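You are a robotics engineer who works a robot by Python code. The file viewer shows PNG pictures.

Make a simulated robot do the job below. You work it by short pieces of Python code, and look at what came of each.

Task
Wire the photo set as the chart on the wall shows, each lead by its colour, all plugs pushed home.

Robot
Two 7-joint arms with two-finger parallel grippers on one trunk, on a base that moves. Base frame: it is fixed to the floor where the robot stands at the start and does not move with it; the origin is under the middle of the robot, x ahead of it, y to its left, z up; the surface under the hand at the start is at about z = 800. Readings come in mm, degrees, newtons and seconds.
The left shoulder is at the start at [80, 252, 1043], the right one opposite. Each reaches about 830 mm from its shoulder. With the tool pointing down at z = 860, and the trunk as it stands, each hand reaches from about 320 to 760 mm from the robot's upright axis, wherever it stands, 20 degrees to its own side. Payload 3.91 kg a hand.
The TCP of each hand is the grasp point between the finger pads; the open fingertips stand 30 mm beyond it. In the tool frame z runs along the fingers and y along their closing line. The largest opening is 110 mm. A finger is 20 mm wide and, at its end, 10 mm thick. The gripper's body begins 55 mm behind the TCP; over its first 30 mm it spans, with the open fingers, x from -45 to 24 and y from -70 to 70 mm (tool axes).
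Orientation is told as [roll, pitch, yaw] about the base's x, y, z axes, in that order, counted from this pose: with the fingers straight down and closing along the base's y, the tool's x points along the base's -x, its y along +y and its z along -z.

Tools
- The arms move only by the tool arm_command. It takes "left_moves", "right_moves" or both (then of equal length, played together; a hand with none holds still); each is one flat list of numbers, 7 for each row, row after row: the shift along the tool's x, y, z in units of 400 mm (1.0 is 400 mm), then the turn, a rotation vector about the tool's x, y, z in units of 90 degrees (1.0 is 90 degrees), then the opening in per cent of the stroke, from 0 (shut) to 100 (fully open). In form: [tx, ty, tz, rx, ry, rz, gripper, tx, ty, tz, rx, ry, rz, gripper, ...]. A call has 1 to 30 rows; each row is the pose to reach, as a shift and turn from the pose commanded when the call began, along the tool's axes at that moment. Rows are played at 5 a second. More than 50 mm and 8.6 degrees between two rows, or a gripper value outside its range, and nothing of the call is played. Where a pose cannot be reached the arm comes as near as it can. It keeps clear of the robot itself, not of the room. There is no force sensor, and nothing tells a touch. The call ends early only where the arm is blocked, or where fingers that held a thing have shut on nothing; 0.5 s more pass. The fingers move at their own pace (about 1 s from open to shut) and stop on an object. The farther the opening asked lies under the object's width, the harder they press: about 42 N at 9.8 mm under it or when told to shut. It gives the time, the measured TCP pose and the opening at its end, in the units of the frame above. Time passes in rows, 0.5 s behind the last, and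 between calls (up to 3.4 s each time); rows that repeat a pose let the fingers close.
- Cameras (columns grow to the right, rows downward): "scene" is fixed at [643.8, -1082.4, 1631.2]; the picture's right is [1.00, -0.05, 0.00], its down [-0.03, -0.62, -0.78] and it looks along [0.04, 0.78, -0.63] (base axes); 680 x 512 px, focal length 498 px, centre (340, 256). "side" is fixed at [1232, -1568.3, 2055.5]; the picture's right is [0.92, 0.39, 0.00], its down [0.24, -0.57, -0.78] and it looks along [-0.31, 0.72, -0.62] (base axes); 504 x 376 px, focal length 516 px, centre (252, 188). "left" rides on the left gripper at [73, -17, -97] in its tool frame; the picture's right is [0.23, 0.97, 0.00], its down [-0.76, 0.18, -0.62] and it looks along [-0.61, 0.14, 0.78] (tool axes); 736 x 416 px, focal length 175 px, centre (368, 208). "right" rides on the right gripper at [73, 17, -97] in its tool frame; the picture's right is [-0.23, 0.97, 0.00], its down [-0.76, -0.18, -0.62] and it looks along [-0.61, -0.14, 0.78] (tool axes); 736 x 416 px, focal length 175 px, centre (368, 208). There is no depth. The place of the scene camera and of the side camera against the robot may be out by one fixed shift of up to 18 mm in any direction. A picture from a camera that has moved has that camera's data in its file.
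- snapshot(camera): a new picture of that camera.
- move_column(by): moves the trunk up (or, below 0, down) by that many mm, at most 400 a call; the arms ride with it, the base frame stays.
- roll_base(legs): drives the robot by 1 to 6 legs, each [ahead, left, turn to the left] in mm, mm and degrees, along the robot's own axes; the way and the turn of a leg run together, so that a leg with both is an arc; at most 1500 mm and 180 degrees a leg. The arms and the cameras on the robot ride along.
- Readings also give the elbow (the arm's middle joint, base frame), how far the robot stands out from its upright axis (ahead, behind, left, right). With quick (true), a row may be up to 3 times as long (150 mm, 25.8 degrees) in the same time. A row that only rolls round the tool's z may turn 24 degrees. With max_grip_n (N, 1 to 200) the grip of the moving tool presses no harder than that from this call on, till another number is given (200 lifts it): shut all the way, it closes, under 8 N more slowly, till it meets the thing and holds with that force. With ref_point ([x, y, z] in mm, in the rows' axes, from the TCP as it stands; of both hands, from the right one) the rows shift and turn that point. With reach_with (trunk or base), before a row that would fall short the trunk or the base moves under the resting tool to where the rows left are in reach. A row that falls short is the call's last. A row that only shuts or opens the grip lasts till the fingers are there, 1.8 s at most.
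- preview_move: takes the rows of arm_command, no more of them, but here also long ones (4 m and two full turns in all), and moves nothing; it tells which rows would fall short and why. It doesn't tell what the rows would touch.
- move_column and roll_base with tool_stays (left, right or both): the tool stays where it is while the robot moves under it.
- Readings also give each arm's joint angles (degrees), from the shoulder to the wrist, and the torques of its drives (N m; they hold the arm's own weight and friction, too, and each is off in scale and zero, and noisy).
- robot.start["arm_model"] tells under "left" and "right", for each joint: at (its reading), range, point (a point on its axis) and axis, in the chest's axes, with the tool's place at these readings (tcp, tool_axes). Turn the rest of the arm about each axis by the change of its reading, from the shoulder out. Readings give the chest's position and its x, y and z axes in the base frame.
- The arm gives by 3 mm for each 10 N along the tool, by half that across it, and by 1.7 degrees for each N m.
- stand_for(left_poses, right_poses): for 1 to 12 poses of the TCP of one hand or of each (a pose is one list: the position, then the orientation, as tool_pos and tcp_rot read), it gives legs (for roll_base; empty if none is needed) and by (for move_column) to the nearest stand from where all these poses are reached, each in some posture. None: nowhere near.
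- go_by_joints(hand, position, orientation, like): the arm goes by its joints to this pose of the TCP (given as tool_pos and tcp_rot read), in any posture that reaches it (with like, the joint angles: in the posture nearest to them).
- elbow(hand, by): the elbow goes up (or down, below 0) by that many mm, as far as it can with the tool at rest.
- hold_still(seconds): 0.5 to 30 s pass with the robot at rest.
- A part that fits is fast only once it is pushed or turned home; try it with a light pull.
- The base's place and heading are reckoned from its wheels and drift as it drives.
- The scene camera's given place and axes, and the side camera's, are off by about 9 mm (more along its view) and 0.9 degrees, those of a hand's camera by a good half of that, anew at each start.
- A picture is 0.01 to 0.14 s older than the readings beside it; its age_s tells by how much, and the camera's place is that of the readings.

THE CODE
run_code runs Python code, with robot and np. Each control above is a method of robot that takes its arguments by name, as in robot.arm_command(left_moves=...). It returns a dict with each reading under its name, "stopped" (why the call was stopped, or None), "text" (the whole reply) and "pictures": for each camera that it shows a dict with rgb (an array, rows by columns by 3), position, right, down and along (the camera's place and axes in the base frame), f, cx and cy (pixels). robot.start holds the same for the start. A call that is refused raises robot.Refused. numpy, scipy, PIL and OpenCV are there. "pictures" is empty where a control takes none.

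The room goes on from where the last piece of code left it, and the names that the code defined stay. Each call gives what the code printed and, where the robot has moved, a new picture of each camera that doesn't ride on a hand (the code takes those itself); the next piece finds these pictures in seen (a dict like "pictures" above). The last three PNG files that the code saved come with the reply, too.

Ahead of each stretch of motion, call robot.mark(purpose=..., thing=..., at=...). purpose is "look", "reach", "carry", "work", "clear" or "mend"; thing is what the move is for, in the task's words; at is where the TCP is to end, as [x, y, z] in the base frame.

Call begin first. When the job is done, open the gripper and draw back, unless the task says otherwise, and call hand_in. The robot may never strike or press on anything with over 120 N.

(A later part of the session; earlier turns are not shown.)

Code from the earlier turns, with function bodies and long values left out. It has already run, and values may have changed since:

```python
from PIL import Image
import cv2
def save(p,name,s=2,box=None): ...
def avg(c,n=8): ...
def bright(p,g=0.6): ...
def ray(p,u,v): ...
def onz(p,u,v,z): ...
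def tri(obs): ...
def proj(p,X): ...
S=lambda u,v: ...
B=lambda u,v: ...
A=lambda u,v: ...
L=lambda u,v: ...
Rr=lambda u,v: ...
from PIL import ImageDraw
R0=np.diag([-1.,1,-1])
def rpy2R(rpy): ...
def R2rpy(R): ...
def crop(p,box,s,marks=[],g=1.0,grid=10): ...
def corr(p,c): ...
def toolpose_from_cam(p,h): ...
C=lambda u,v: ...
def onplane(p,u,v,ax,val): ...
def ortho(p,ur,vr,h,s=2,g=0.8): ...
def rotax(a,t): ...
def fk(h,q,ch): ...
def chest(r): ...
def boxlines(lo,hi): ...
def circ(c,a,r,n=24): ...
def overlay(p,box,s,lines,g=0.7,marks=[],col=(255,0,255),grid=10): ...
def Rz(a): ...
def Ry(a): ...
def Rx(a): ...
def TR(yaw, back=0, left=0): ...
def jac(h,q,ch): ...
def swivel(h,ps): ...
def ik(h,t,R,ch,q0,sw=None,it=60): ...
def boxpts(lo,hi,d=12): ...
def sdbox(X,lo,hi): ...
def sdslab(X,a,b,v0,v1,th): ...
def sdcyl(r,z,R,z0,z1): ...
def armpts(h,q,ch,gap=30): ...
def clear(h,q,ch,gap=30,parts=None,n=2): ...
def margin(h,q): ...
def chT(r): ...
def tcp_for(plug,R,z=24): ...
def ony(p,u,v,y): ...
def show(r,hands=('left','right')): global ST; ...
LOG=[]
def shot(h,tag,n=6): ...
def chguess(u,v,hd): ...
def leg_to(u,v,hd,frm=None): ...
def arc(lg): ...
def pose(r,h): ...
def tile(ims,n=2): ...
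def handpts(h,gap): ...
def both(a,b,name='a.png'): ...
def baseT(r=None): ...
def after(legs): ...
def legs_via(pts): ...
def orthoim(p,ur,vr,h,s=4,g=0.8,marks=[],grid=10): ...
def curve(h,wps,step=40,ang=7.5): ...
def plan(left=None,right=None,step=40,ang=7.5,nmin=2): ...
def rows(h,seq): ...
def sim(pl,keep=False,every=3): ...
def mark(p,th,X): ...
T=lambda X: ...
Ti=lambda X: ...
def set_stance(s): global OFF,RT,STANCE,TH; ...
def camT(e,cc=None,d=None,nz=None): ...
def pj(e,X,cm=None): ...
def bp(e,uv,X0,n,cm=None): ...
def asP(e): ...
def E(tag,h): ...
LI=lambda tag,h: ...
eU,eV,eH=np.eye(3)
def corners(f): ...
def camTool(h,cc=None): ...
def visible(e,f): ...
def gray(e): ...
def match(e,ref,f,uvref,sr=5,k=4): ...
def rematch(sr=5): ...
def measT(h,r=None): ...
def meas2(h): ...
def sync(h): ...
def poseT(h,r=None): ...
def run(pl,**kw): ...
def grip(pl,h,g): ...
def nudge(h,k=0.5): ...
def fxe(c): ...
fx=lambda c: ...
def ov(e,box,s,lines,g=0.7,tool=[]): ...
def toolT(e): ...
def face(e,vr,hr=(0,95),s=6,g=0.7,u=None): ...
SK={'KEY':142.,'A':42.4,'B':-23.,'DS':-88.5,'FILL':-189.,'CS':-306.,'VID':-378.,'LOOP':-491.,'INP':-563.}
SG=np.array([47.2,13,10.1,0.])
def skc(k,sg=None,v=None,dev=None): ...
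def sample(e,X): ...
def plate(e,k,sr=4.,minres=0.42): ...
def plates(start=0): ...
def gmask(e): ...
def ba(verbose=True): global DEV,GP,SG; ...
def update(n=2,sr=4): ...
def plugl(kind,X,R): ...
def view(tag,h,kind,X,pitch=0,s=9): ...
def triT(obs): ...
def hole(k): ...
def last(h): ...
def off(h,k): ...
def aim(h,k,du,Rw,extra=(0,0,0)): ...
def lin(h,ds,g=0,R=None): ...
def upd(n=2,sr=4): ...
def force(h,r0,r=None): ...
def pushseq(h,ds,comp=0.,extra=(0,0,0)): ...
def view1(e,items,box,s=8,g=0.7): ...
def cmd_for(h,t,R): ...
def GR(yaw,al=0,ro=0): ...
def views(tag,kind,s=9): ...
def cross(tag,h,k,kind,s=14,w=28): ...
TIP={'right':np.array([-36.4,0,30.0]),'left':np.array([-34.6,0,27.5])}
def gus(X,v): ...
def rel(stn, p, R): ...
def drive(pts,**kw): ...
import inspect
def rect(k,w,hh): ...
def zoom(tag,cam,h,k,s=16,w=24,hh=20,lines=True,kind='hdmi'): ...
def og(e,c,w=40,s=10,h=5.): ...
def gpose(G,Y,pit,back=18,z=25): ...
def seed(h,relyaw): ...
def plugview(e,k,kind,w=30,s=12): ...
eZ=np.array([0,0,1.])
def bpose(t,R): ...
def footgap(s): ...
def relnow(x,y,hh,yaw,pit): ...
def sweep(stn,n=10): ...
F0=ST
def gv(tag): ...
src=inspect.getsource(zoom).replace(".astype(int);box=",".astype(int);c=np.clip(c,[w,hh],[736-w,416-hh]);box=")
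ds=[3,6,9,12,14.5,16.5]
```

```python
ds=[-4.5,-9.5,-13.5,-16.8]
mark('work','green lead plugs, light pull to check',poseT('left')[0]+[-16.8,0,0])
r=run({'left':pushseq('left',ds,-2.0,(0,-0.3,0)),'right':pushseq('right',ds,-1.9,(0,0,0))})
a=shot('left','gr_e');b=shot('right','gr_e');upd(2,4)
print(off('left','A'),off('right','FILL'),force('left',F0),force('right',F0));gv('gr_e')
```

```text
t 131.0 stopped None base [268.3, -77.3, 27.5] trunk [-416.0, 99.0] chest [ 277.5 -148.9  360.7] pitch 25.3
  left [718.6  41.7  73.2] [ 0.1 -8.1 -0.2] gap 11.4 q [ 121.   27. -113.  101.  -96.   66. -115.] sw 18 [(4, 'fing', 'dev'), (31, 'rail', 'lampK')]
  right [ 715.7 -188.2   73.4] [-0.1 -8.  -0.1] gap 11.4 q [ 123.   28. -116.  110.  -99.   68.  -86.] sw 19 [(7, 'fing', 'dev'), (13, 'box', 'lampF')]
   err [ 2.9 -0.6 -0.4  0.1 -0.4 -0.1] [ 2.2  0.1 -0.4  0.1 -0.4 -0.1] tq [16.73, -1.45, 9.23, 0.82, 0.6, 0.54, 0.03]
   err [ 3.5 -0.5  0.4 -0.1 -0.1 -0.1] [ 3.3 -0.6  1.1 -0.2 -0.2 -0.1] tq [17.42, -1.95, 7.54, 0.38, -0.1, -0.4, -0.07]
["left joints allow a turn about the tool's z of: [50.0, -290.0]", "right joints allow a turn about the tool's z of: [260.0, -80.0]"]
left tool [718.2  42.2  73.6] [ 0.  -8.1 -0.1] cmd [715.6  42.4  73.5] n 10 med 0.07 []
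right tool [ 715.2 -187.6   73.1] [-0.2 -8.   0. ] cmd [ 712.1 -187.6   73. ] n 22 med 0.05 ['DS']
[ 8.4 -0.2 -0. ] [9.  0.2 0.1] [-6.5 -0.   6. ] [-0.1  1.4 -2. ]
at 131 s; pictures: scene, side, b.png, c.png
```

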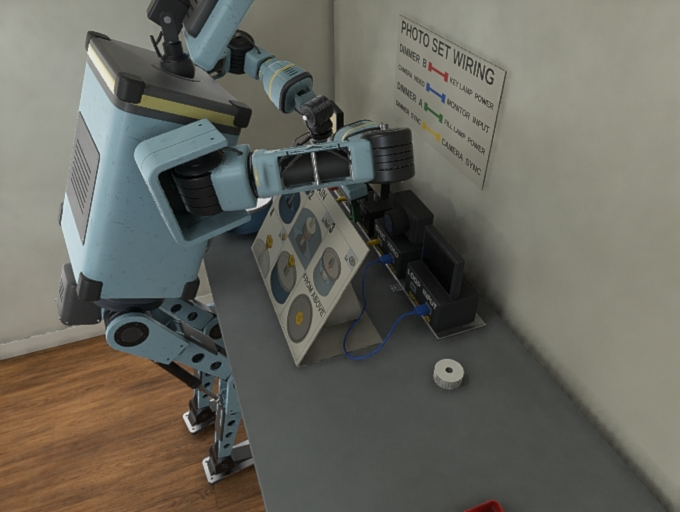

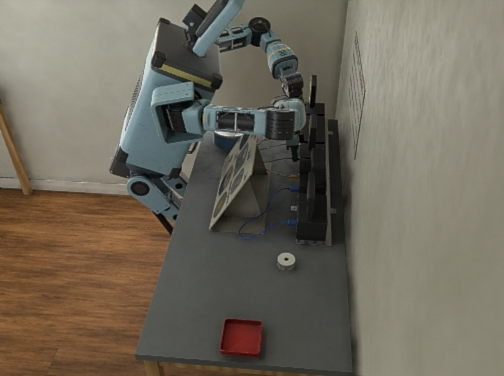

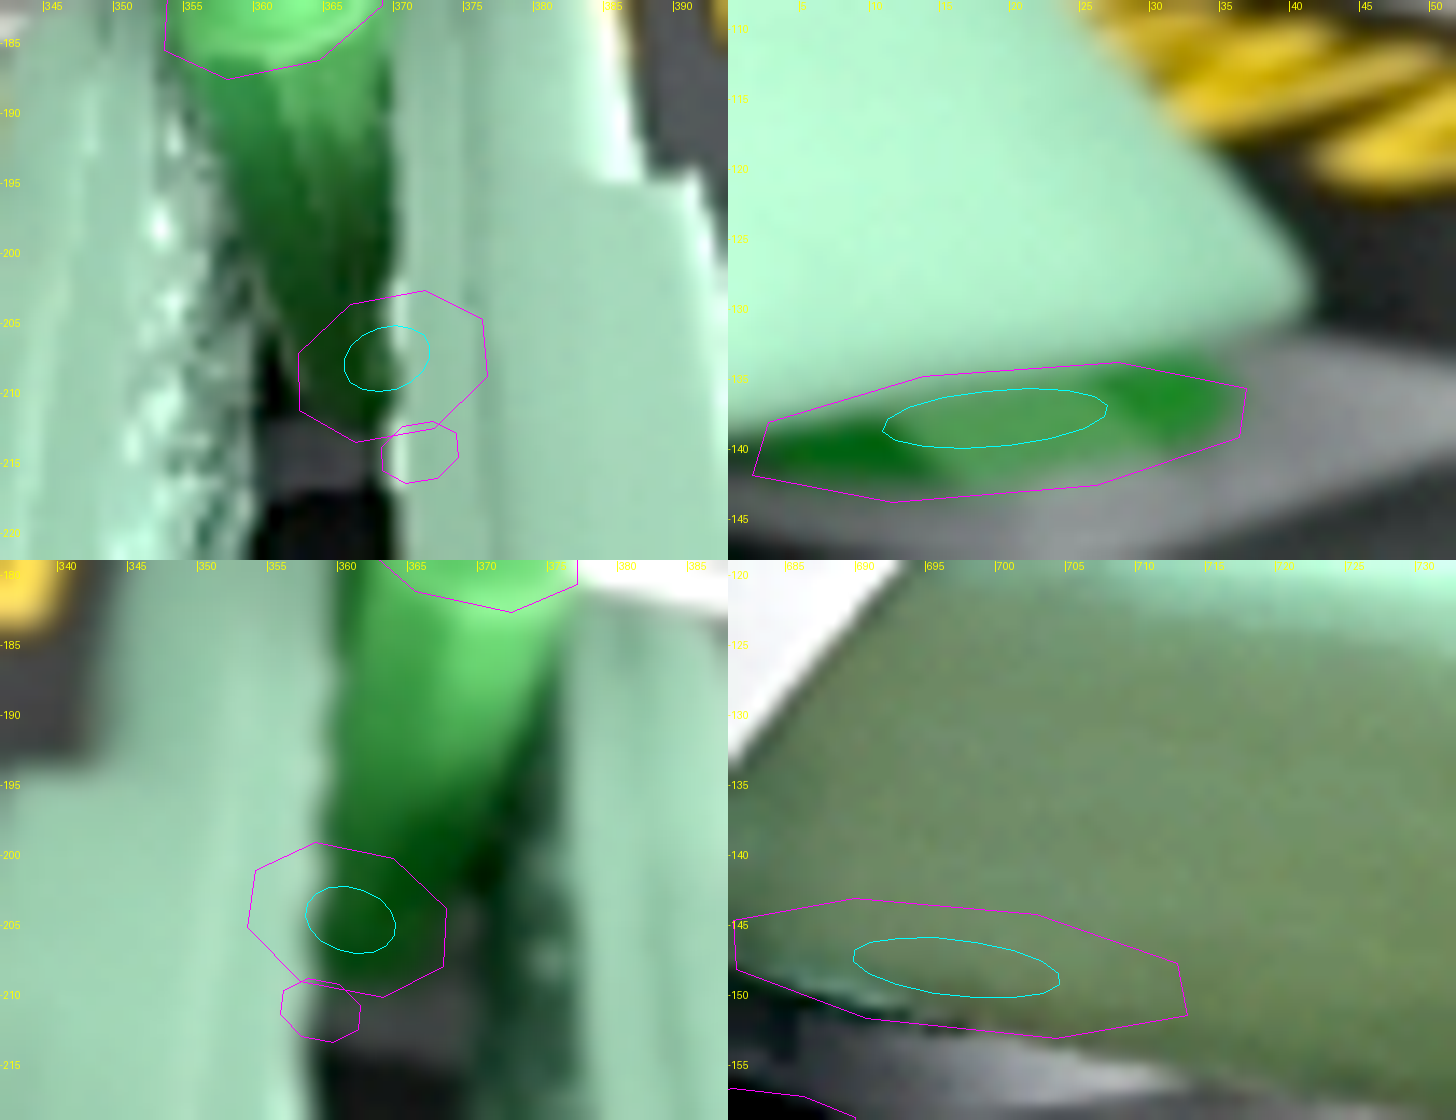

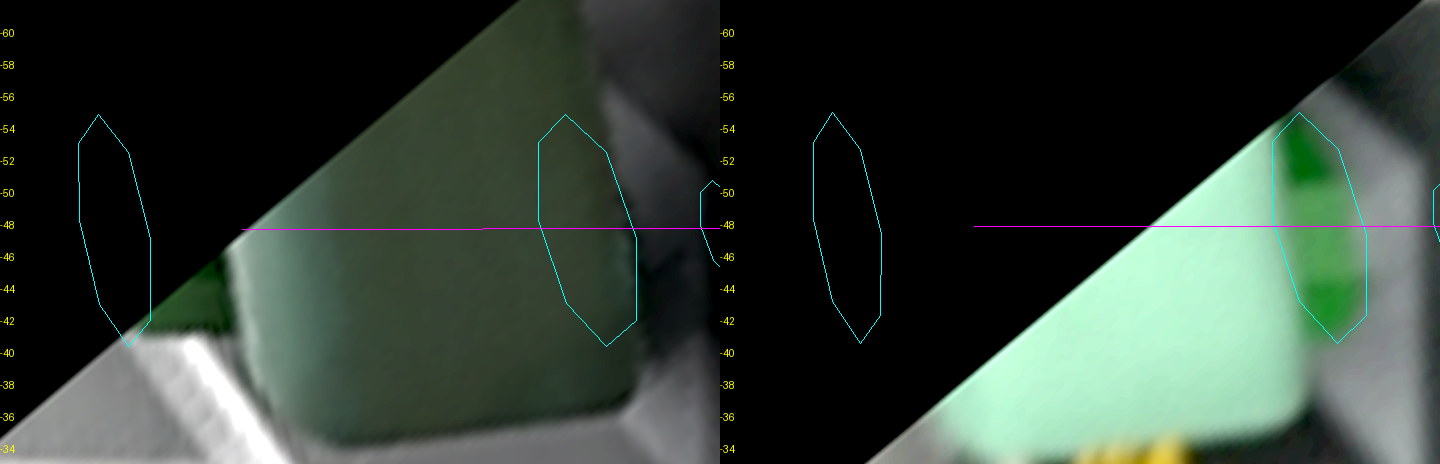

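```python
nL=(np.array([717.8,42.3,73.5]),TR(0,8.1));nR=(np.array([714.3,-187.6,72.9]),TR(0,8.0))
pl={'left':[(*nL,0),(*nL,32),(nL[0]+[-1.5,0,7],nL[1],32),(nL[0]+[-5,0,22],nL[1],34),(nL[0]+[-13,1,36],GR(5,8),46),(nL[0]+[-20,2,44],GR(10,8),60)],
    'right':[(*nR,0),(*nR,32),(nR[0]+[-1.5,0,7],nR[1],32),(nR[0]+[-4,0,22],GR(-2,7),34),(nR[0]+[-9,-1,36],GR(-9,6),46),(nR[0]+[-13,-2,44],GR(-16,5),60)]}
sim(pl,True,1)
mark('clear','green lead',pl['left'][-1][0])
r=run(pl)
a=shot('left','gr_f');b=shot('right','gr_f');upd(2,4);both(a,b)
def pv(e,k,kind):
    X=pj(e,np.array([hole(k)+[4,0,0],hole(k)+[-36,0,0]]));c=X.mean(0).astype(int);w=int(max(20,np.abs(X[0]-X[1]).max()*0.5+12))
    ls=plugl(kind,hole(k),R0)
    im=ov(e,(c[0]-w,c[1]-w,c[0]+w,c[1]+w),max(3,480//(2*w)),ls[:len(ls)//2],0.6);ImageDraw.Draw(im).text((40,30),k+' '+e['h'],fill=(255,255,255));return im
tile([pv(E('gr_f',c),k,kind) for c,k,kind in[('left','A','dc'),('right','FILL','dc'),('left','KEY','dc'),('left','B','dc'),('left','DS','jack'),('right','CS','jack'),('right','VID','hdmi'),('right','INP','hdmi')]],4).save('b.png')
```

```text
left 0 [717.8  42.3  73.5] [ 121.   27. -113.  101.  -97.   65. -115.] m 34 sw 18 [(5, 'fing', 'dev'), (32, 'rail', 'lampK')]
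left 1 [717.8  42.3  73.5] [ 121.   27. -113.  101.  -97.   65. -115.] m 34 sw 18 [(5, 'fing', 'dev'), (32, 'rail', 'lampK')]
left 2 [716.3  42.3  80.5] [ 122.   28. -113.  102.  -96.   66. -115.] m 34 sw 18 [(6, 'fing', 'dev'), (34, 'rail', 'lampK')]
left 3 [712.8  42.3  95.5] [ 123.   28. -112.  103.  -95.   67. -114.] m 34 sw 18 [(10, 'fing', 'dev'), (37, 'box', 'lampK')]
left 4 [704.8  43.3 109.5] [ 125.   29. -112.  105.  -94.   69. -108.] m 35 sw 18 [(15, 'fing', 'dev'), (39, 'box', 'lampK')]
left 5 [697.8  44.3 117.5] [ 126.   29. -112.  107.  -94.   70. -102.] m 35 sw 18 [(18, 'fing', 'dev'), (43, 'box', 'lampK')]
right 0 [ 714.3 -187.6   72.9] [ 123.   28. -116.  111. -100.   67.  -85.] m 31 sw 19 [(8, 'fing', 'dev'), (15, 'box', 'lampF')]
right 1 [ 714.3 -187.6   72.9] [ 123.   28. -116.  111. -100.   67.  -85.] m 31 sw 19 [(8, 'fing', 'dev'), (15, 'box', 'lampF')]
right 2 [ 712.8 -187.6   79.9] [ 124.   28. -115.  111.  -99.   68.  -85.] m 31 sw 19 [(10, 'fing', 'dev'), (17, 'box', 'lampF')]
right 3 [ 710.3 -187.6   94.9] [ 126.   29. -115.  112.  -96.   69.  -84.] m 32 sw 19 [(12, 'fing', 'dev'), (17, 'box', 'lampF')]
right 4 [ 705.3 -188.6  108.9] [ 127.   29. -114.  112.  -93.   71.  -78.] m 31 sw 19 [(13, 'fing', 'dev'), (20, 'box', 'lampF')]
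right 5 [ 701.3 -189.6  116.9] [ 128.   29. -113.  112.  -91.   72.  -72.] m 31 sw 19 [(12, 'fing', 'dev'), (16, 'cam', 'board')]
every row is in reach
t 132.9 stopped None base [267.9, -77.3, 27.5] trunk [-416.0, 99.0] chest [ 275.5 -148.   360.3] pitch 25.2
  left [697.7  44.3 120.2] [ 0.  -8.5  9.5] gap 59.8 q [ 126.   30. -111.  107.  -94.   71. -103.] sw 17 [(18, 'fing', 'dev'), (42, 'box', 'lampK')]
  right [ 701.5 -187.3  118.5] [  0.3  -4.9 -16.3] gap 60.2 q [ 128.   29. -113.  112.  -91.   72.  -72.] sw 19 [(11, 'fing', 'dev'), (16, 'cam', 'board')]
   err [-0.1 -0.   2.7  0.1 -0.5 -0.5] [-0.7 -0.5  2.6  0.1 -0.2 -0.3] tq [14.53, -0.96, 8.3, -1.87, -0.22, 0.07, 0.0]
   err [ 0.2  2.3  1.6  0.3  0.  -0.2] [-0.2  0.9  2.6  0.1 -0.  -0.3] tq [16.75, -0.35, 7.77, -0.92, 0.07, 0.08, -0.12]
["left joints allow a turn about the tool's z of: [70.0, -270.0]", "right joints allow a turn about the tool's z of: [240.0, -100.0]"]
left tool [697.9  43.9 120.6] [-0.  -8.4  9.7] cmd [698.   44.3 117.5] n 6 med 0.09 []
right tool [ 702.4 -188.3  118.7] [  0.2  -5.  -16.3] cmd [ 701.5 -189.6  116.9] n 15 med 0.07 []
at 133 s; pictures: scene, side, a.png, b.png
```

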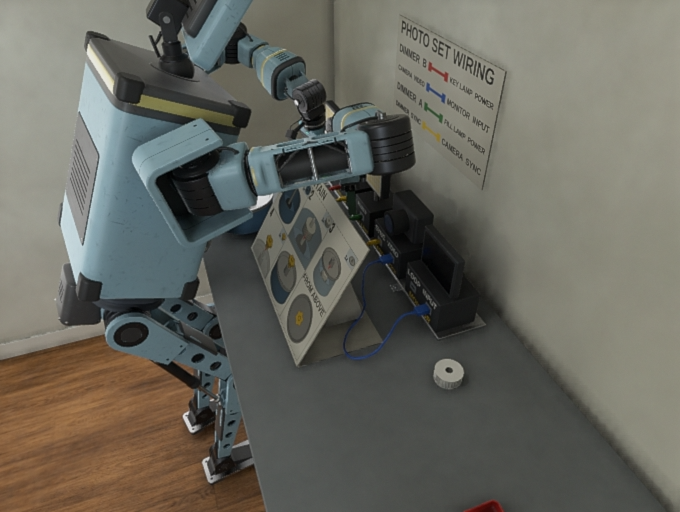

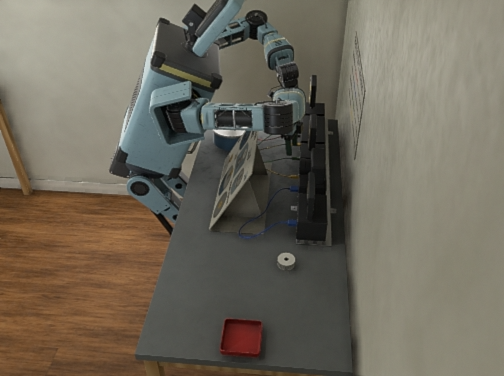

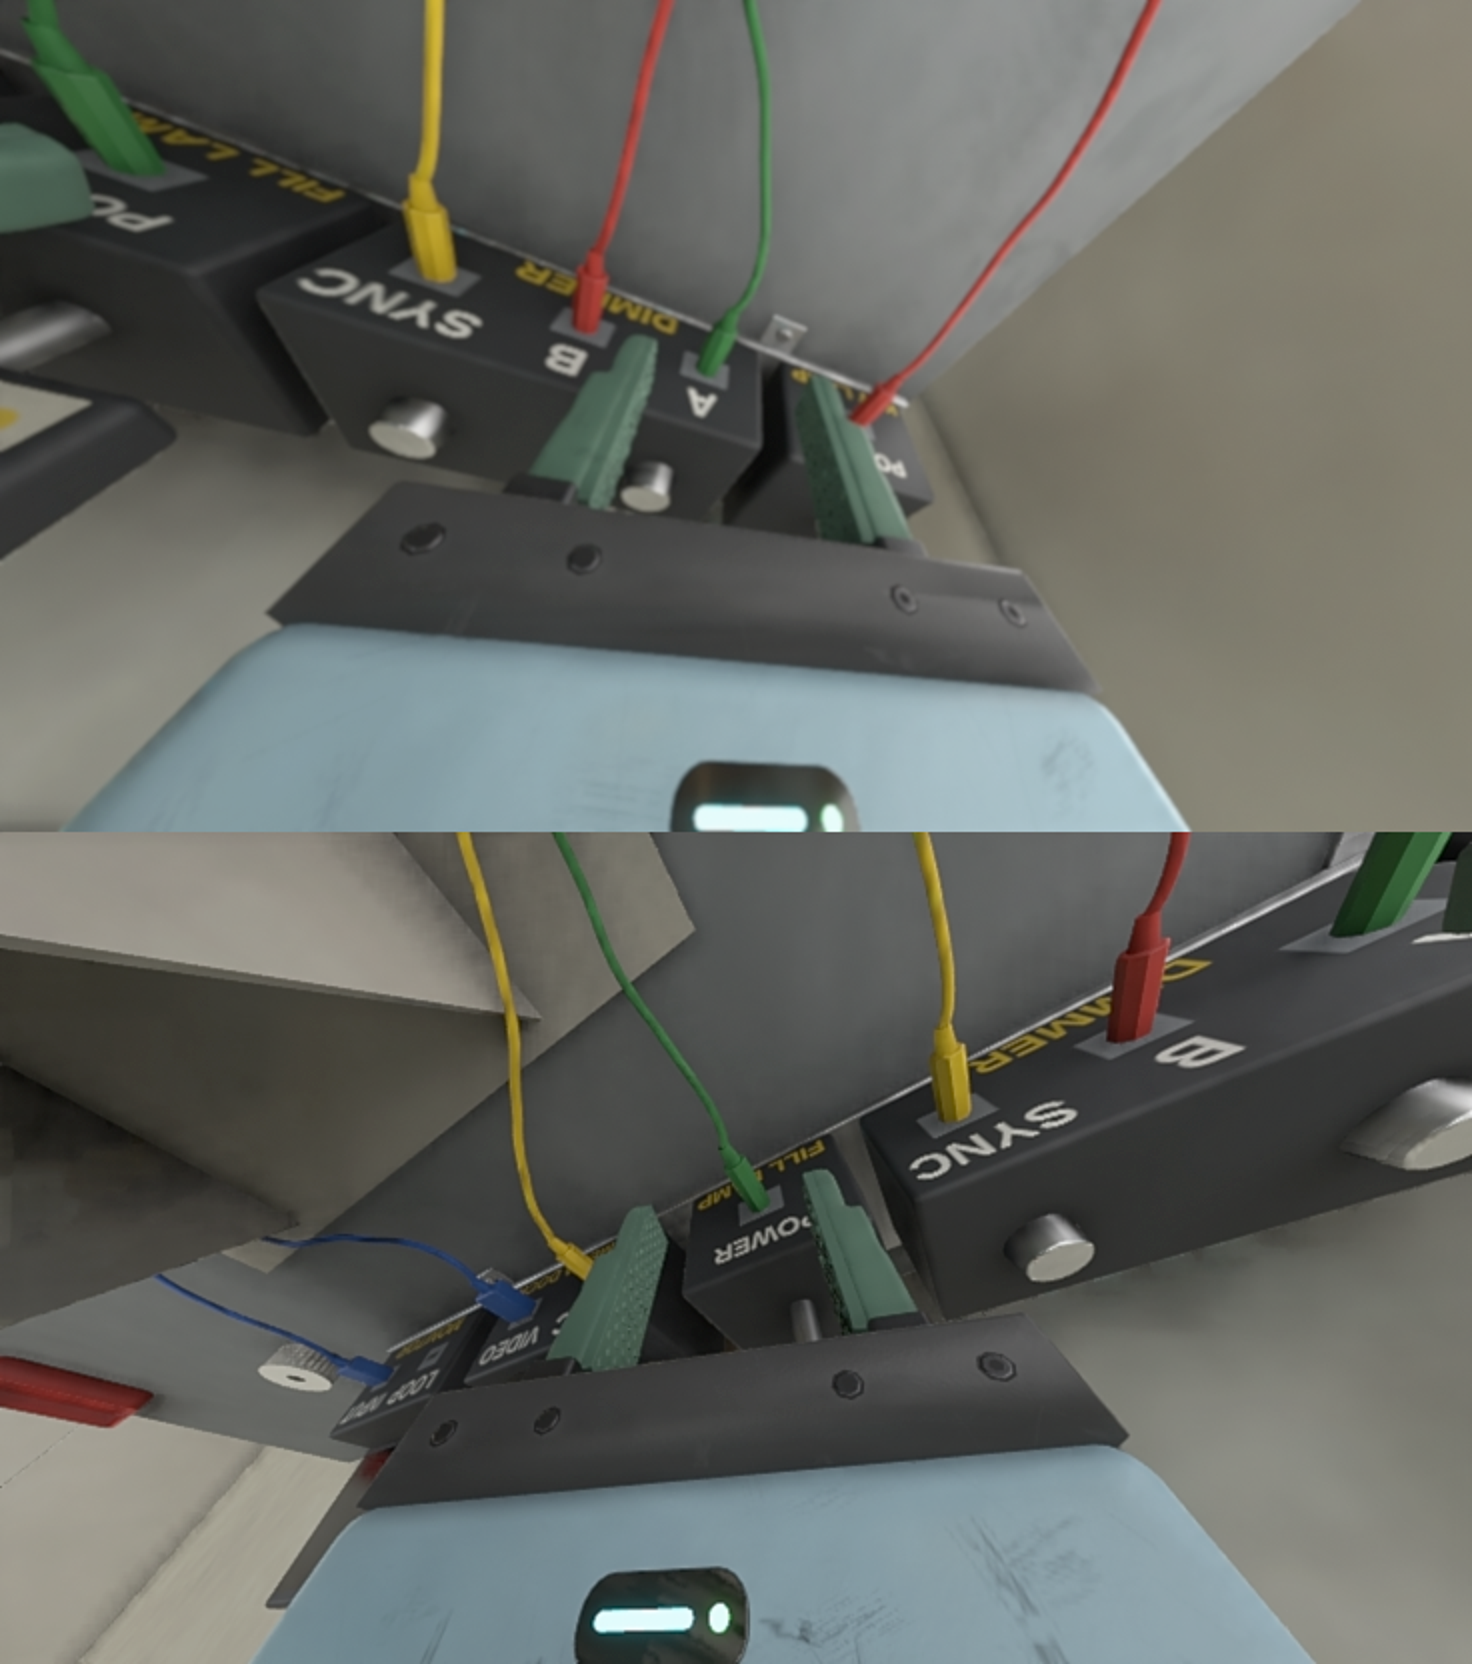

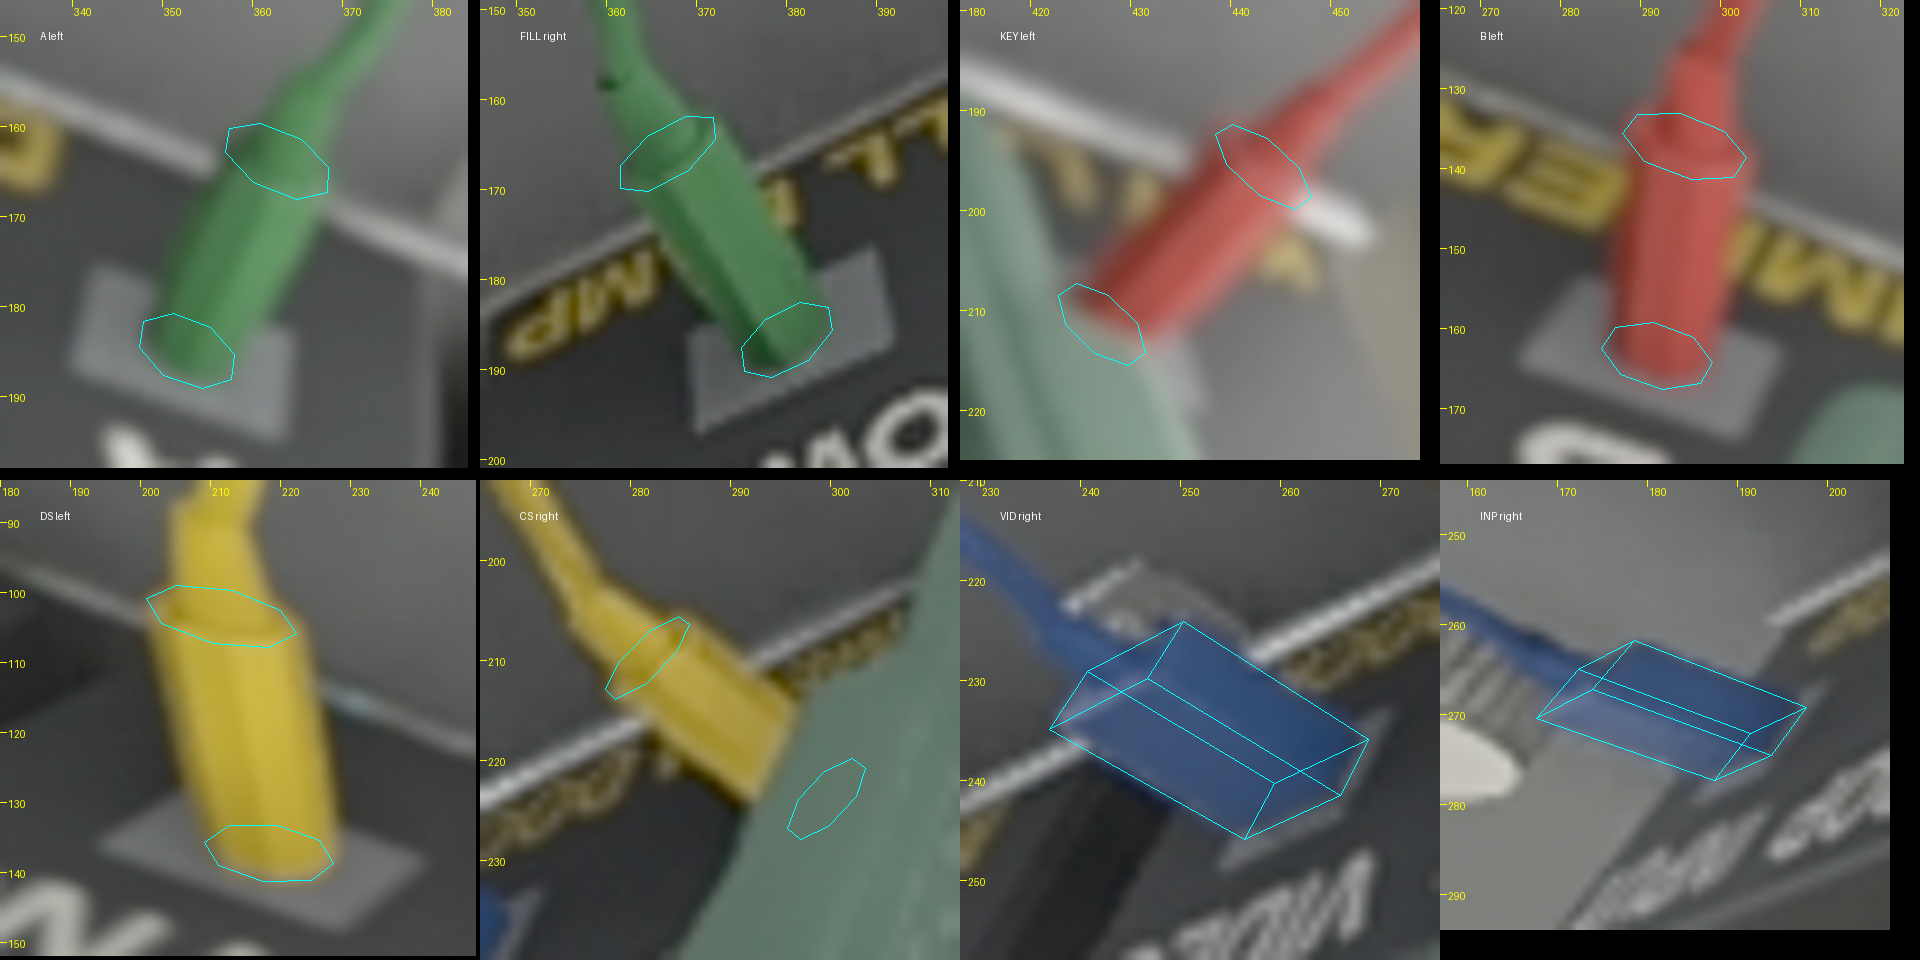

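```python
def sidev(e,k):
    Uu,Hh=np.meshgrid(np.arange(700,750,1/14),np.arange(66,30,-1/14));X=np.stack([Uu,Uu*0+SK[k],Hh],-1)
    m=(pj(e,X)-.5).astype(np.float32);im=Image.fromarray(bright(cv2.remap(e['p']['rgb'],m[...,0],m[...,1],cv2.INTER_CUBIC),0.6));d=ImageDraw.Draw(im)
    for l in plugl('dc',hole(k),R0)[:2]+[rect(k,2*SG[1],2*SG[2])]:
        Y=bp(e,pj(e,l),hole(k),eV);d.line([((y[0]-700)*14,(66-y[2])*14) for y in Y],fill=(0,255,255))
    return im
tile([sidev(E('gr_f','left'),'FILL'),sidev(E('gr_f','right'),'A'),sidev(E('gr_f','right'),'B'),sidev(E('gr_e','left'),'KEY')],2).save('b.png')
wl=[((665,60,190),GR(16,8),85),((600,95,330),GR(20,14),110)]
wr=[((688,-192,140),GR(-48,5),60),((683,-200,200),GR(-68,5),60),((680,-215,280),GR(-68,8),70),((660,-240,350),GR(-62,12),110)]
pl=plan(left=wl,right=wr);sim(pl,True,1)
```

```text
left 0 [693.6  46.3 127.2] [ 127.   30. -110.  108.  -93.   71. -102.] m 35 sw 17 [(23, 'fing', 'dev'), (45, 'box', 'lampK')]
left 1 [684.7  50.4 146.7] [ 129.   32. -110.  110.  -91.   73. -100.] m 33 sw 17 [(40, 'fing', 'dev'), (52, 'box', 'lampK')]
left 2 [675.9  54.6 166.2] [ 132.   33. -109.  113.  -89.   74.  -98.] m 31 sw 17 [(60, 'box', 'lampK'), (60, 'fing', 'dev')]
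left 3 [667.   59.  185.6] [ 134.   34. -108.  115.  -87.   76.  -96.] m 29 sw 17 [(72, 'box', 'lampK'), (79, 'fing', 'dev')]
left 4 [658.1  63.5 204.9] [ 137.   36. -108.  117.  -85.   77.  -95.] m 27 sw 17 [(88, 'box', 'lampK'), (97, 'fing', 'lampK')]
left 5 [649.3  68.  224.2] [ 139.   37. -107.  119.  -84.   79.  -95.] m 25 sw 17 [(103, 'fing', 'lampK'), (105, 'box', 'lampK')]
left 6 [640.3  72.7 243.5] [ 142.   39. -106.  121.  -82.   80.  -94.] m 23 sw 17 [(110, 'fing', 'lampK'), (124, 'box', 'lampK')]
left 7 [631.4  77.5 262.8] [ 145.   40. -106.  122.  -80.   81.  -93.] m 22 sw 17 [(117, 'fing', 'lampK'), (136, 'fore', 'lwall')]
left 8 [622.5  82.3 282.1] [ 148.   42. -105.  123.  -78.   83.  -93.] m 20 sw 17 [(127, 'fing', 'lampK'), (132, 'fore', 'lwall')]
left 9 [613.5  87.3 301.3] [ 151.   43. -104.  124.  -75.   84.  -93.] m 18 sw 17 [(128, 'fore', 'lwall'), (138, 'fing', 'lampK')]
left 10 [604.5  92.4 320.4] [ 154.   44. -104.  125.  -73.   86.  -93.] m 15 sw 17 [(125, 'fore', 'lwall'), (135, 'upper', 'lwall')]
left 11 [600.  95. 330.] [ 156.   45. -104.  125.  -72.   86.  -94.] m 14 sw 17 [(123, 'fore', 'lwall'), (134, 'upper', 'lwall')]
right 0 [ 699.6 -189.7  117.3] [ 128.   29. -113.  112.  -91.   72.  -68.] m 31 sw 19 [(12, 'fing', 'dev'), (16, 'cam', 'board')]
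right 1 [ 696.  -190.   120.3] [ 128.   29. -113.  113.  -90.   73.  -60.] m 31 sw 19 [(11, 'fing', 'dev'), (21, 'cam', 'board')]
right 2 [ 692.8 -190.5  125.7] [ 129.   29. -112.  113.  -89.   74.  -53.] m 30 sw 19 [(13, 'fing', 'dev'), (25, 'rail', 'lampF')]
right 3 [ 690.  -191.3  133. ] [ 129.   29. -112.  114.  -88.   75.  -45.] m 30 sw 19 [(18, 'fing', 'dev'), (23, 'rail', 'lampF')]
right 4 [ 687.6 -192.2  142. ] [ 130.   29. -111.  114.  -86.   76.  -38.] m 30 sw 19 [(22, 'rail', 'lampF'), (25, 'fing', 'dev')]
right 5 [ 685.6 -194.4  159.8] [ 132.   29. -110.  114.  -83.   78.  -32.] m 29 sw 19 [(21, 'rail', 'lampF'), (35, 'rail', 'board')]
right 6 [ 683.8 -197.9  185.7] [ 135.   30. -109.  114.  -80.   80.  -25.] m 29 sw 19 [(29, 'rail', 'lampF'), (31, 'rail', 'board')]
right 7 [ 682.3 -202.6  216.6] [ 138.   31. -107.  114.  -76.   83.  -23.] m 29 sw 19 [(31, 'rail', 'board'), (37, 'fing', 'lampF')]
right 8 [ 681.1 -210.   257.7] [ 143.   31. -105.  113.  -72.   88.  -24.] m 27 sw 19 [(40, 'fing', 'lampF'), (44, 'fing', 'board')]
right 9 [ 677.8 -219.6  296.4] [ 146.   32. -103.  112.  -68.   92.  -27.] m 22 sw 19 [(43, 'fing', 'board'), (58, 'fing', 'lampF')]
right 10 [ 667.1 -232.5  332.5] [ 150.   33. -101.  113.  -65.   97.  -30.] m 17 sw 19 [(47, 'fing', 'board'), (89, 'fing', 'strut')]
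right 11 [ 660. -240.  350.] [ 153.   34. -100.  114.  -64.   99.  -32.] m 15 sw 19 [(58, 'fing', 'board'), (87, 'fing', 'strut')]
every row is in reach
at 133 s; pictures: scene, side, b.png
```

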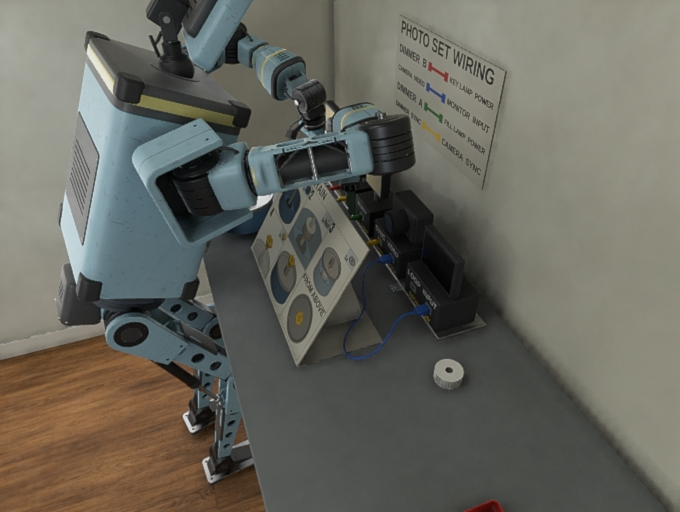

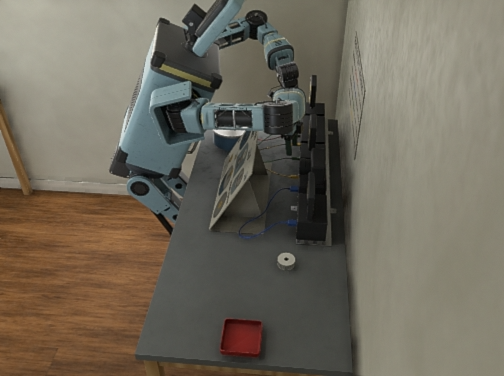

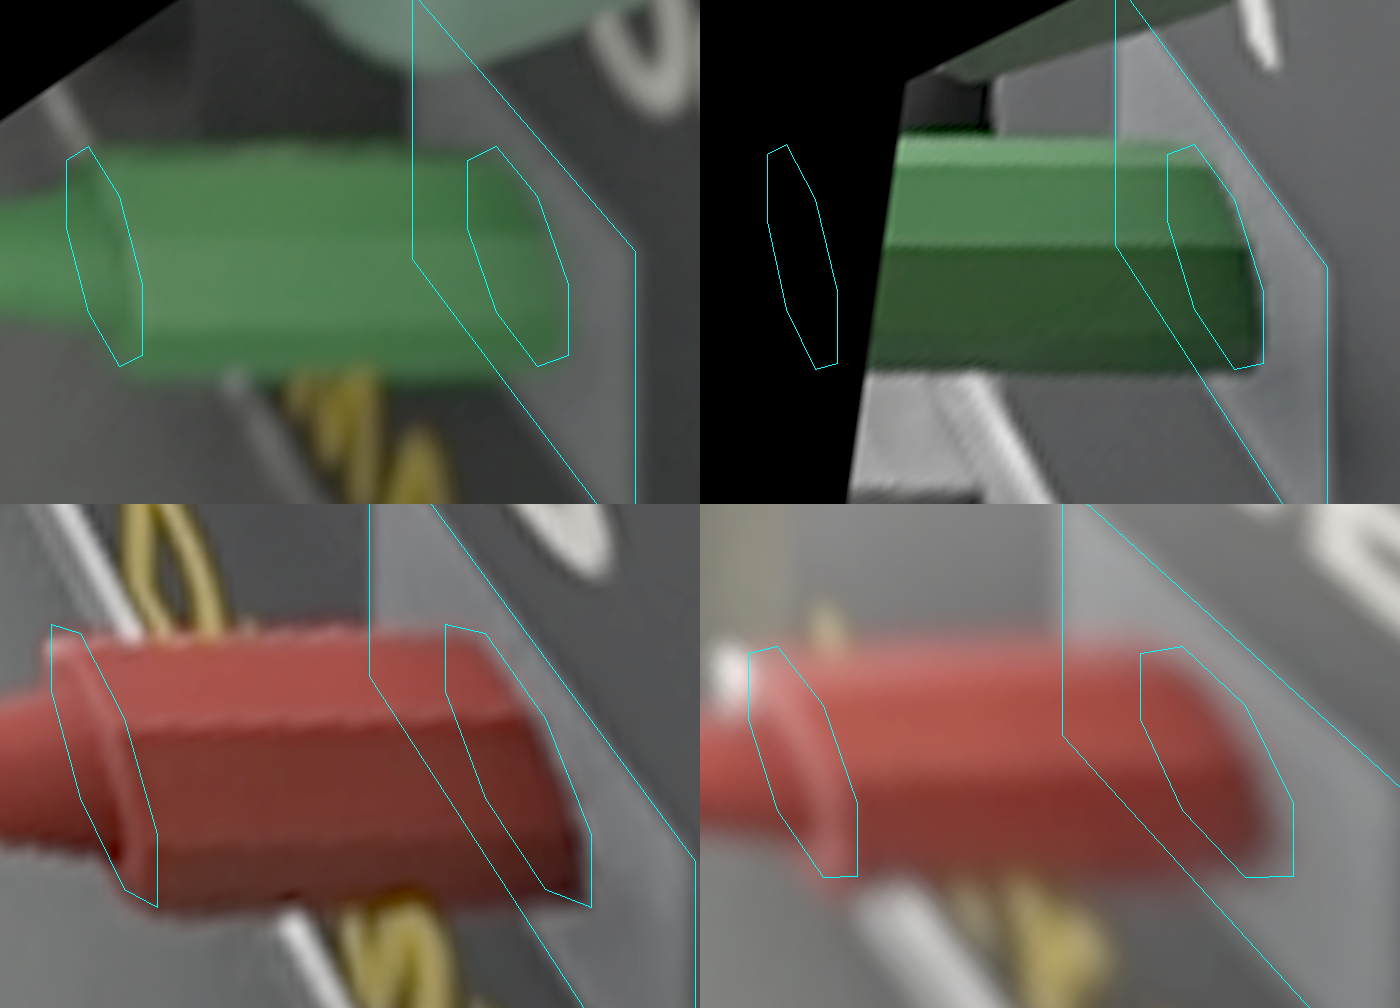

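```python
c=[]
for i,e in enumerate(LOG):
    if e['h'] not in('left','right'): continue
    o,M=camT(e);z=(hole('KEY')-o)@M[:,2];p=pj(e,hole('KEY'))
    if z>0 and 10<p[0]<726 and 5<p[1]<300: c.append(i);print(i,e['tag'],e['h'],p.round(0),int(z),toolT(e)[0].round(0))
```

```text
0 start left [405. 243.] 403 [493.  68. 225.]
2 up left [398. 213.] 488 [494.  69. 333.]
3 up right [700. 100.] 314 [ 464. -394.  324.]
4 ready left [230. 190.] 403 [413.  18. 300.]
6 s1 left [274. 173.] 375 [549.  22. 299.]
8 s2 left [288. 152.] 347 [613.  32. 299.]
10 redL_pre left [274. 249.] 189 [658.  44.  79.]
13 redL_grip left [248. 292.] 145 [662.  48.  29.]
14 drag left [314.  94.] 300 [706. 238. 315.]
19 red_pre left [357. 222.] 153 [707. 142.  70.]
20 red_pre right [582. 190.] 135 [701. -23.  71.]
21 red_m left [359. 217.] 150 [711. 141.  70.]
22 red_m right [582. 181.] 133 [709. -23.  73.]
23 red_p1 left [357. 216.] 150 [712. 143.  71.]
24 red_p1 right [585. 176.] 130 [715. -23.  74.]
25 red_p2 left [357. 217.] 152 [710. 142.  72.]
26 red_p2 right [589. 172.] 128 [719. -23.  74.]
27 red_p3 right [590. 172.] 127 [720. -23.  74.]
28 red_p4 left [358. 215.] 149 [713. 142.  71.]
29 red_p4 right [589. 170.] 128 [718. -23.  73.]
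30 red_p5 left [361. 207.] 144 [722. 142.  71.]
31 red_p5 right [584. 175.] 131 [714. -23.  73.]
32 red_p6 left [360. 207.] 144 [722. 142.  71.]
33 red_p7 left [360. 207.] 144 [722. 142.  71.]
34 red_done left [359. 209.] 144 [721. 143.  70.]
36 yelL_pre left [322. 281.] 265 [698. -45.  91.]
38 ydrag left [315. 113.] 304 [652. 176. 299.]
42 y_pre left [558. 262.] 194 [697. -88.  74.]
44 y_m left [559. 259.] 193 [701. -87.  76.]
46 y_1 left [565. 256.] 189 [709. -88.  75.]
48 y_2 left [571. 251.] 185 [716. -88.  75.]
50 y_3 left [573. 252.] 183 [716. -88.  75.]
52 y_4 left [572. 252.] 184 [716. -88.  75.]
53 y_done left [571. 253.] 185 [714. -88.  75.]
55 b0 left [216. 190.] 473 [ 383. -174.  319.]
57 b1 left [137. 267.] 318 [ 381. -173.   66.]
59 b2 left [121. 288.] 298 [ 381. -174.   29.]
61 bl_up left [240. 171.] 515 [ 399. -175.  361.]
63 bl_dr left [363. 207.] 620 [ 687. -249.  362.]
67 bl_pre left [720. 286.] 244 [ 689. -379.   74.]
69 bl_a left [724. 285.] 243 [ 692. -381.   73.]
71 bl_b left [725. 285.] 242 [ 695. -380.   73.]
87 gr_up left [192. 187.] 578 [ 403. -444.  368.]
89 gr_dr left [304.  23.] 273 [604. 166. 367.]
91 gr_pre left [454. 235.] 175 [701.  42.  74.]
93 gr_a left [458. 231.] 169 [708.  43.  74.]
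95 gr_b left [461. 229.] 167 [713.  42.  74.]
97 gr_c left [465. 225.] 163 [718.  42.  74.]
99 gr_e left [465. 225.] 162 [718.  42.  74.]
101 gr_f left [427. 211.] 219 [698.  44. 121.]
at 133 s; pictures: none, as the robot has not moved
```

```python
def sidev(e,k,s=12):
    Uu,Hh=np.meshgrid(np.arange(698,752,1/s),np.arange(68,28,-1/s));X=np.stack([Uu,Uu*0+SK[k],Hh],-1)
    m=(pj(e,X)-.5).astype(np.float32);im=Image.fromarray(bright(cv2.remap(e['p']['rgb'],m[...,0],m[...,1],cv2.INTER_CUBIC),0.7));d=ImageDraw.Draw(im)
    for l in plugl('dc',hole(k),R0)[:2]+[rect(k,2*SG[1],2*SG[2])]:
        Y=bp(e,pj(e,l),hole(k),eV);d.line([((y[0]-698)*s,(68-y[2])*s) for y in Y],fill=(0,255,255))
    d.text((5,5),e['tag']+' '+k,fill=(255,255,0))
    return im
tile([sidev(LOG[i],k) for i,k in[(42,'KEY'),(53,'KEY'),(91,'KEY'),(97,'KEY'),(53,'B'),(71,'B')]],3).save('b.png')
def topv(e,k,s=12):
    Uu,Vv=np.meshgrid(np.arange(698,752,1/s),SK[k]+np.arange(20,-20,-1/s));X=np.stack([Uu,Vv,Uu*0+SG[0]],-1)
    m=(pj(e,X)-.5).astype(np.float32);im=Image.fromarray(bright(cv2.remap(e['p']['rgb'],m[...,0],m[...,1],cv2.INTER_CUBIC),0.7));d=ImageDraw.Draw(im)
    for l in plugl('dc',hole(k),R0)[:2]+[rect(k,2*SG[1],2*SG[2])]:
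        Y=bp(e,pj(e,l),hole(k),eZ);d.line([((y[0]-698)*s,(SK[k]+20-y[1])*s) for y in Y],fill=(0,255,255))
    d.text((5,5),e['tag']+' '+k,fill=(255,255,0))
    return im
tile([topv(LOG[i],k) for i,k in[(32,'KEY'),(34,'KEY'),(38,'KEY'),(89,'KEY'),(99,'KEY'),(99,'B')]],3).save('a.png')
```

```text
at 133 s; pictures: b.png, a.png
```

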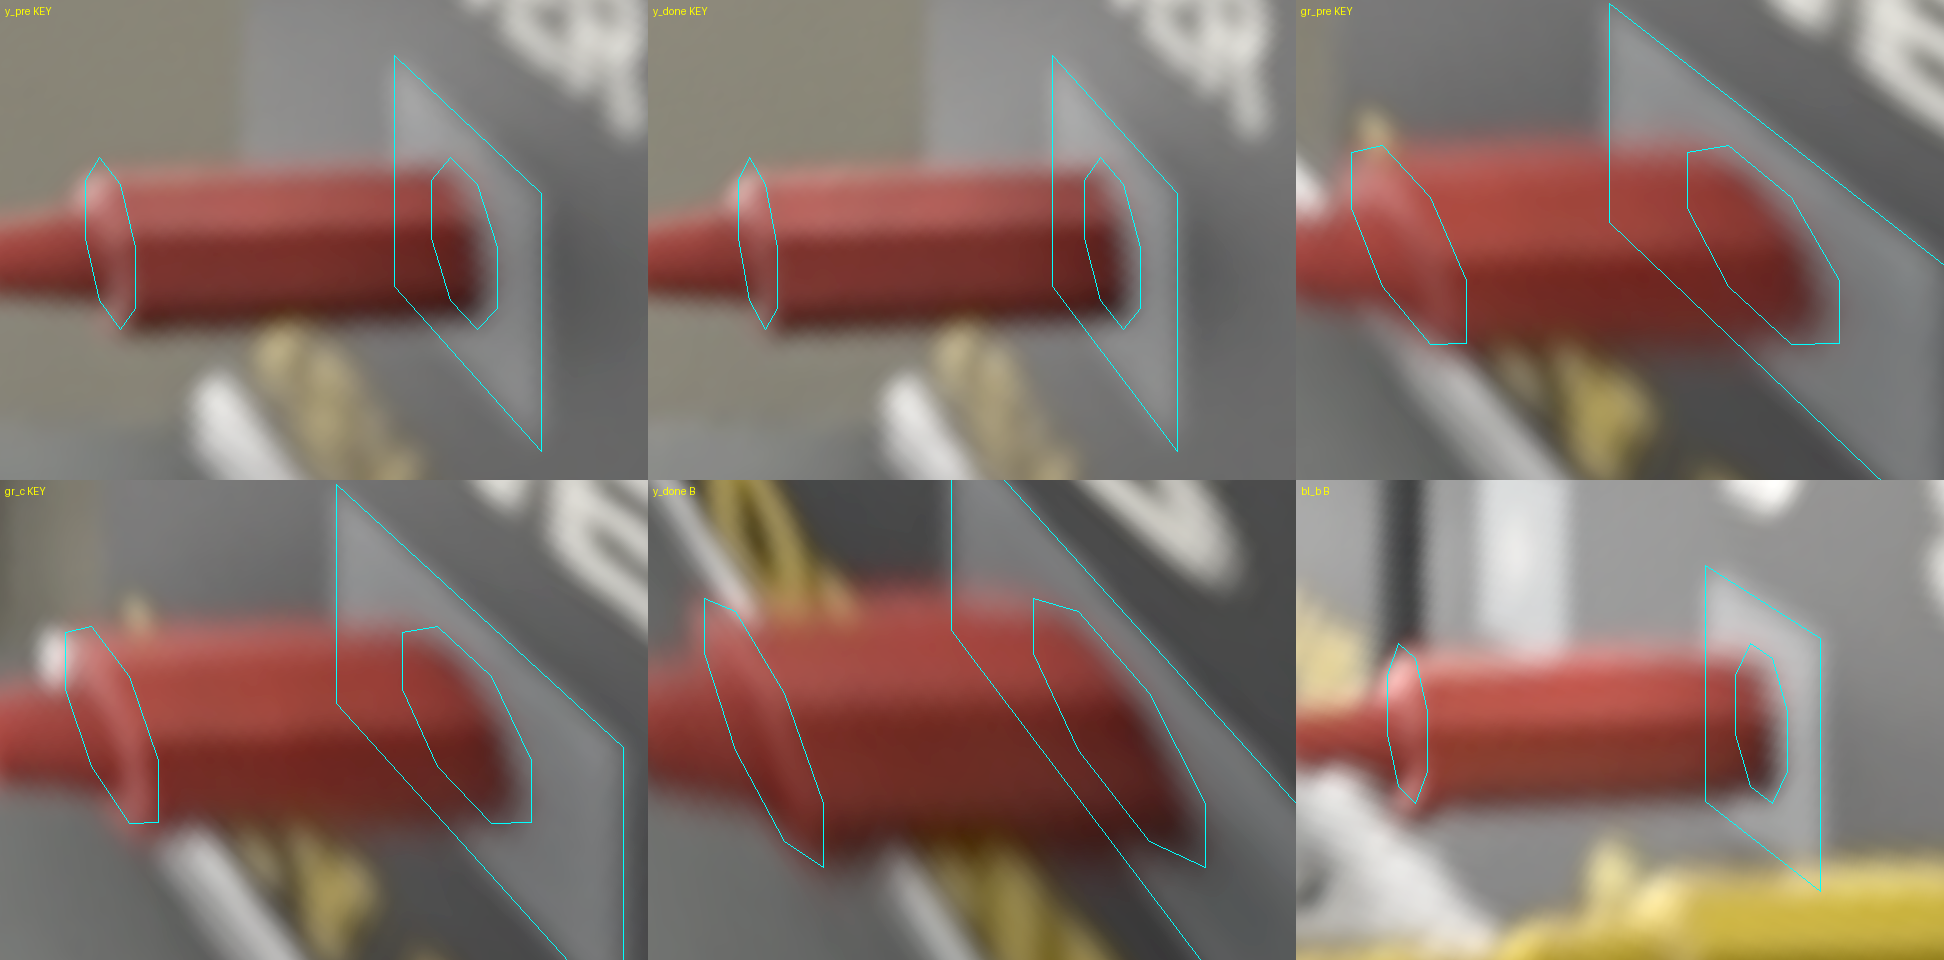

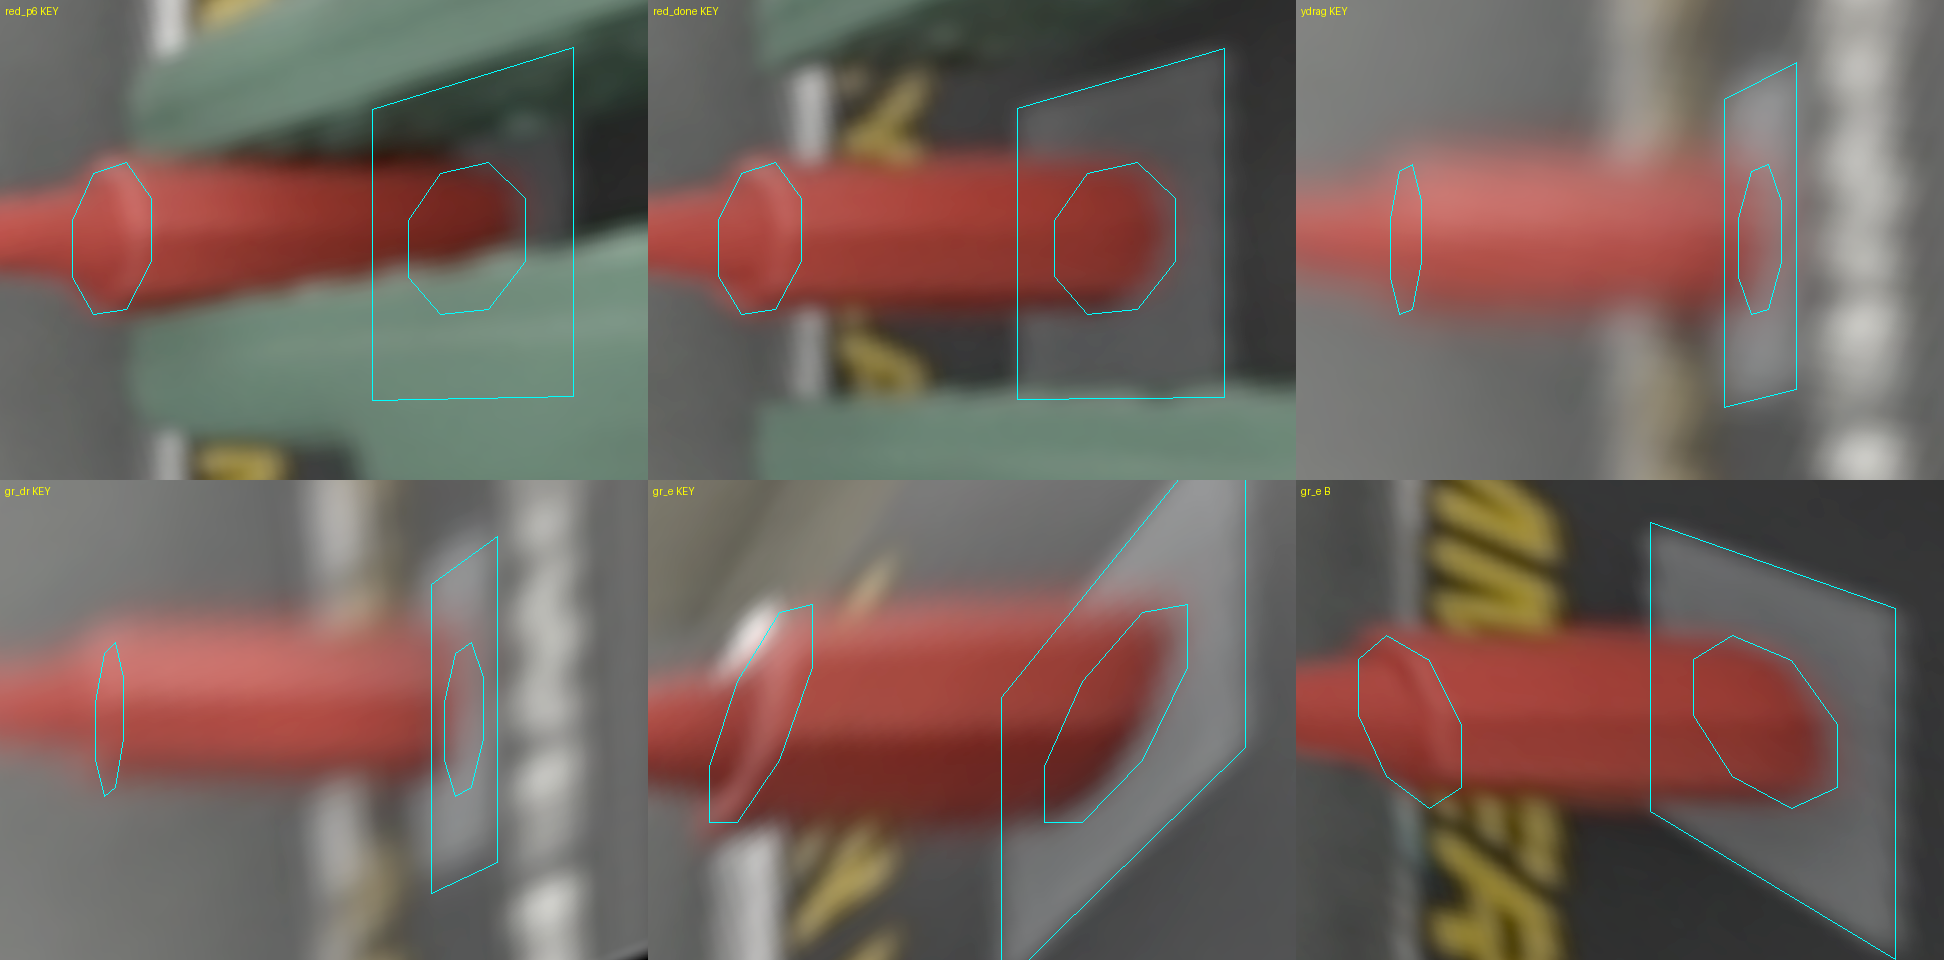

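```python
mark('clear','green lead',wl[-1][0])
r=run(pl)
a=shot('left','end');b=shot('right','end');both(a,b)
s0=robot.start['pictures'];
tile([Image.fromarray(x).resize((960,722),Image.LANCZOS) for x in(s0['scene']['rgb'],avg('scene',3)['rgb'],s0['side']['rgb'],avg('side',3)['rgb'])],2).save('b.png')
```

```text
t 135.8 stopped None base [267.9, -77.3, 27.5] trunk [-416.0, 99.0] chest [ 275.4 -148.6  361.3] pitch 25.1
  left [600.2  94.1 333.3] [ -0.1 -14.1  19.8] gap 107.7 q [151.  46. -98. 125. -74.  90. -93.] sw 13 [(120, 'fore', 'lwall'), (131, 'upper', 'lwall')]
  right [ 660.6 -241.3  350.6] [  0.4 -12.  -62.1] gap 109.7 q [152.  34. -99. 114. -64. 100. -31.] sw 18 [(58, 'fing', 'board'), (87, 'fing', 'strut')]
   err [ 0.2 -0.9  3.3 -0.1 -0.1 -0.2] [-0.  -0.4  4.  -0.1 -0.2 -0.2] tq [10.76, -3.29, 7.27, -4.44, -0.29, 0.23, 0.02]
   err [ 0.6 -1.3  0.6  0.2 -0.3  0. ] [-0.5 -1.1 -0.5  0.2 -0.3  0. ] tq [13.64, -2.54, 6.06, -3.92, -0.02, 0.15, 0.02]
["left joints allow a turn about the tool's z of: [80.0, -270.0]", "right joints allow a turn about the tool's z of: [210.0, -140.0]"]
at 136 s; pictures: scene, side, a.png, b.png
```

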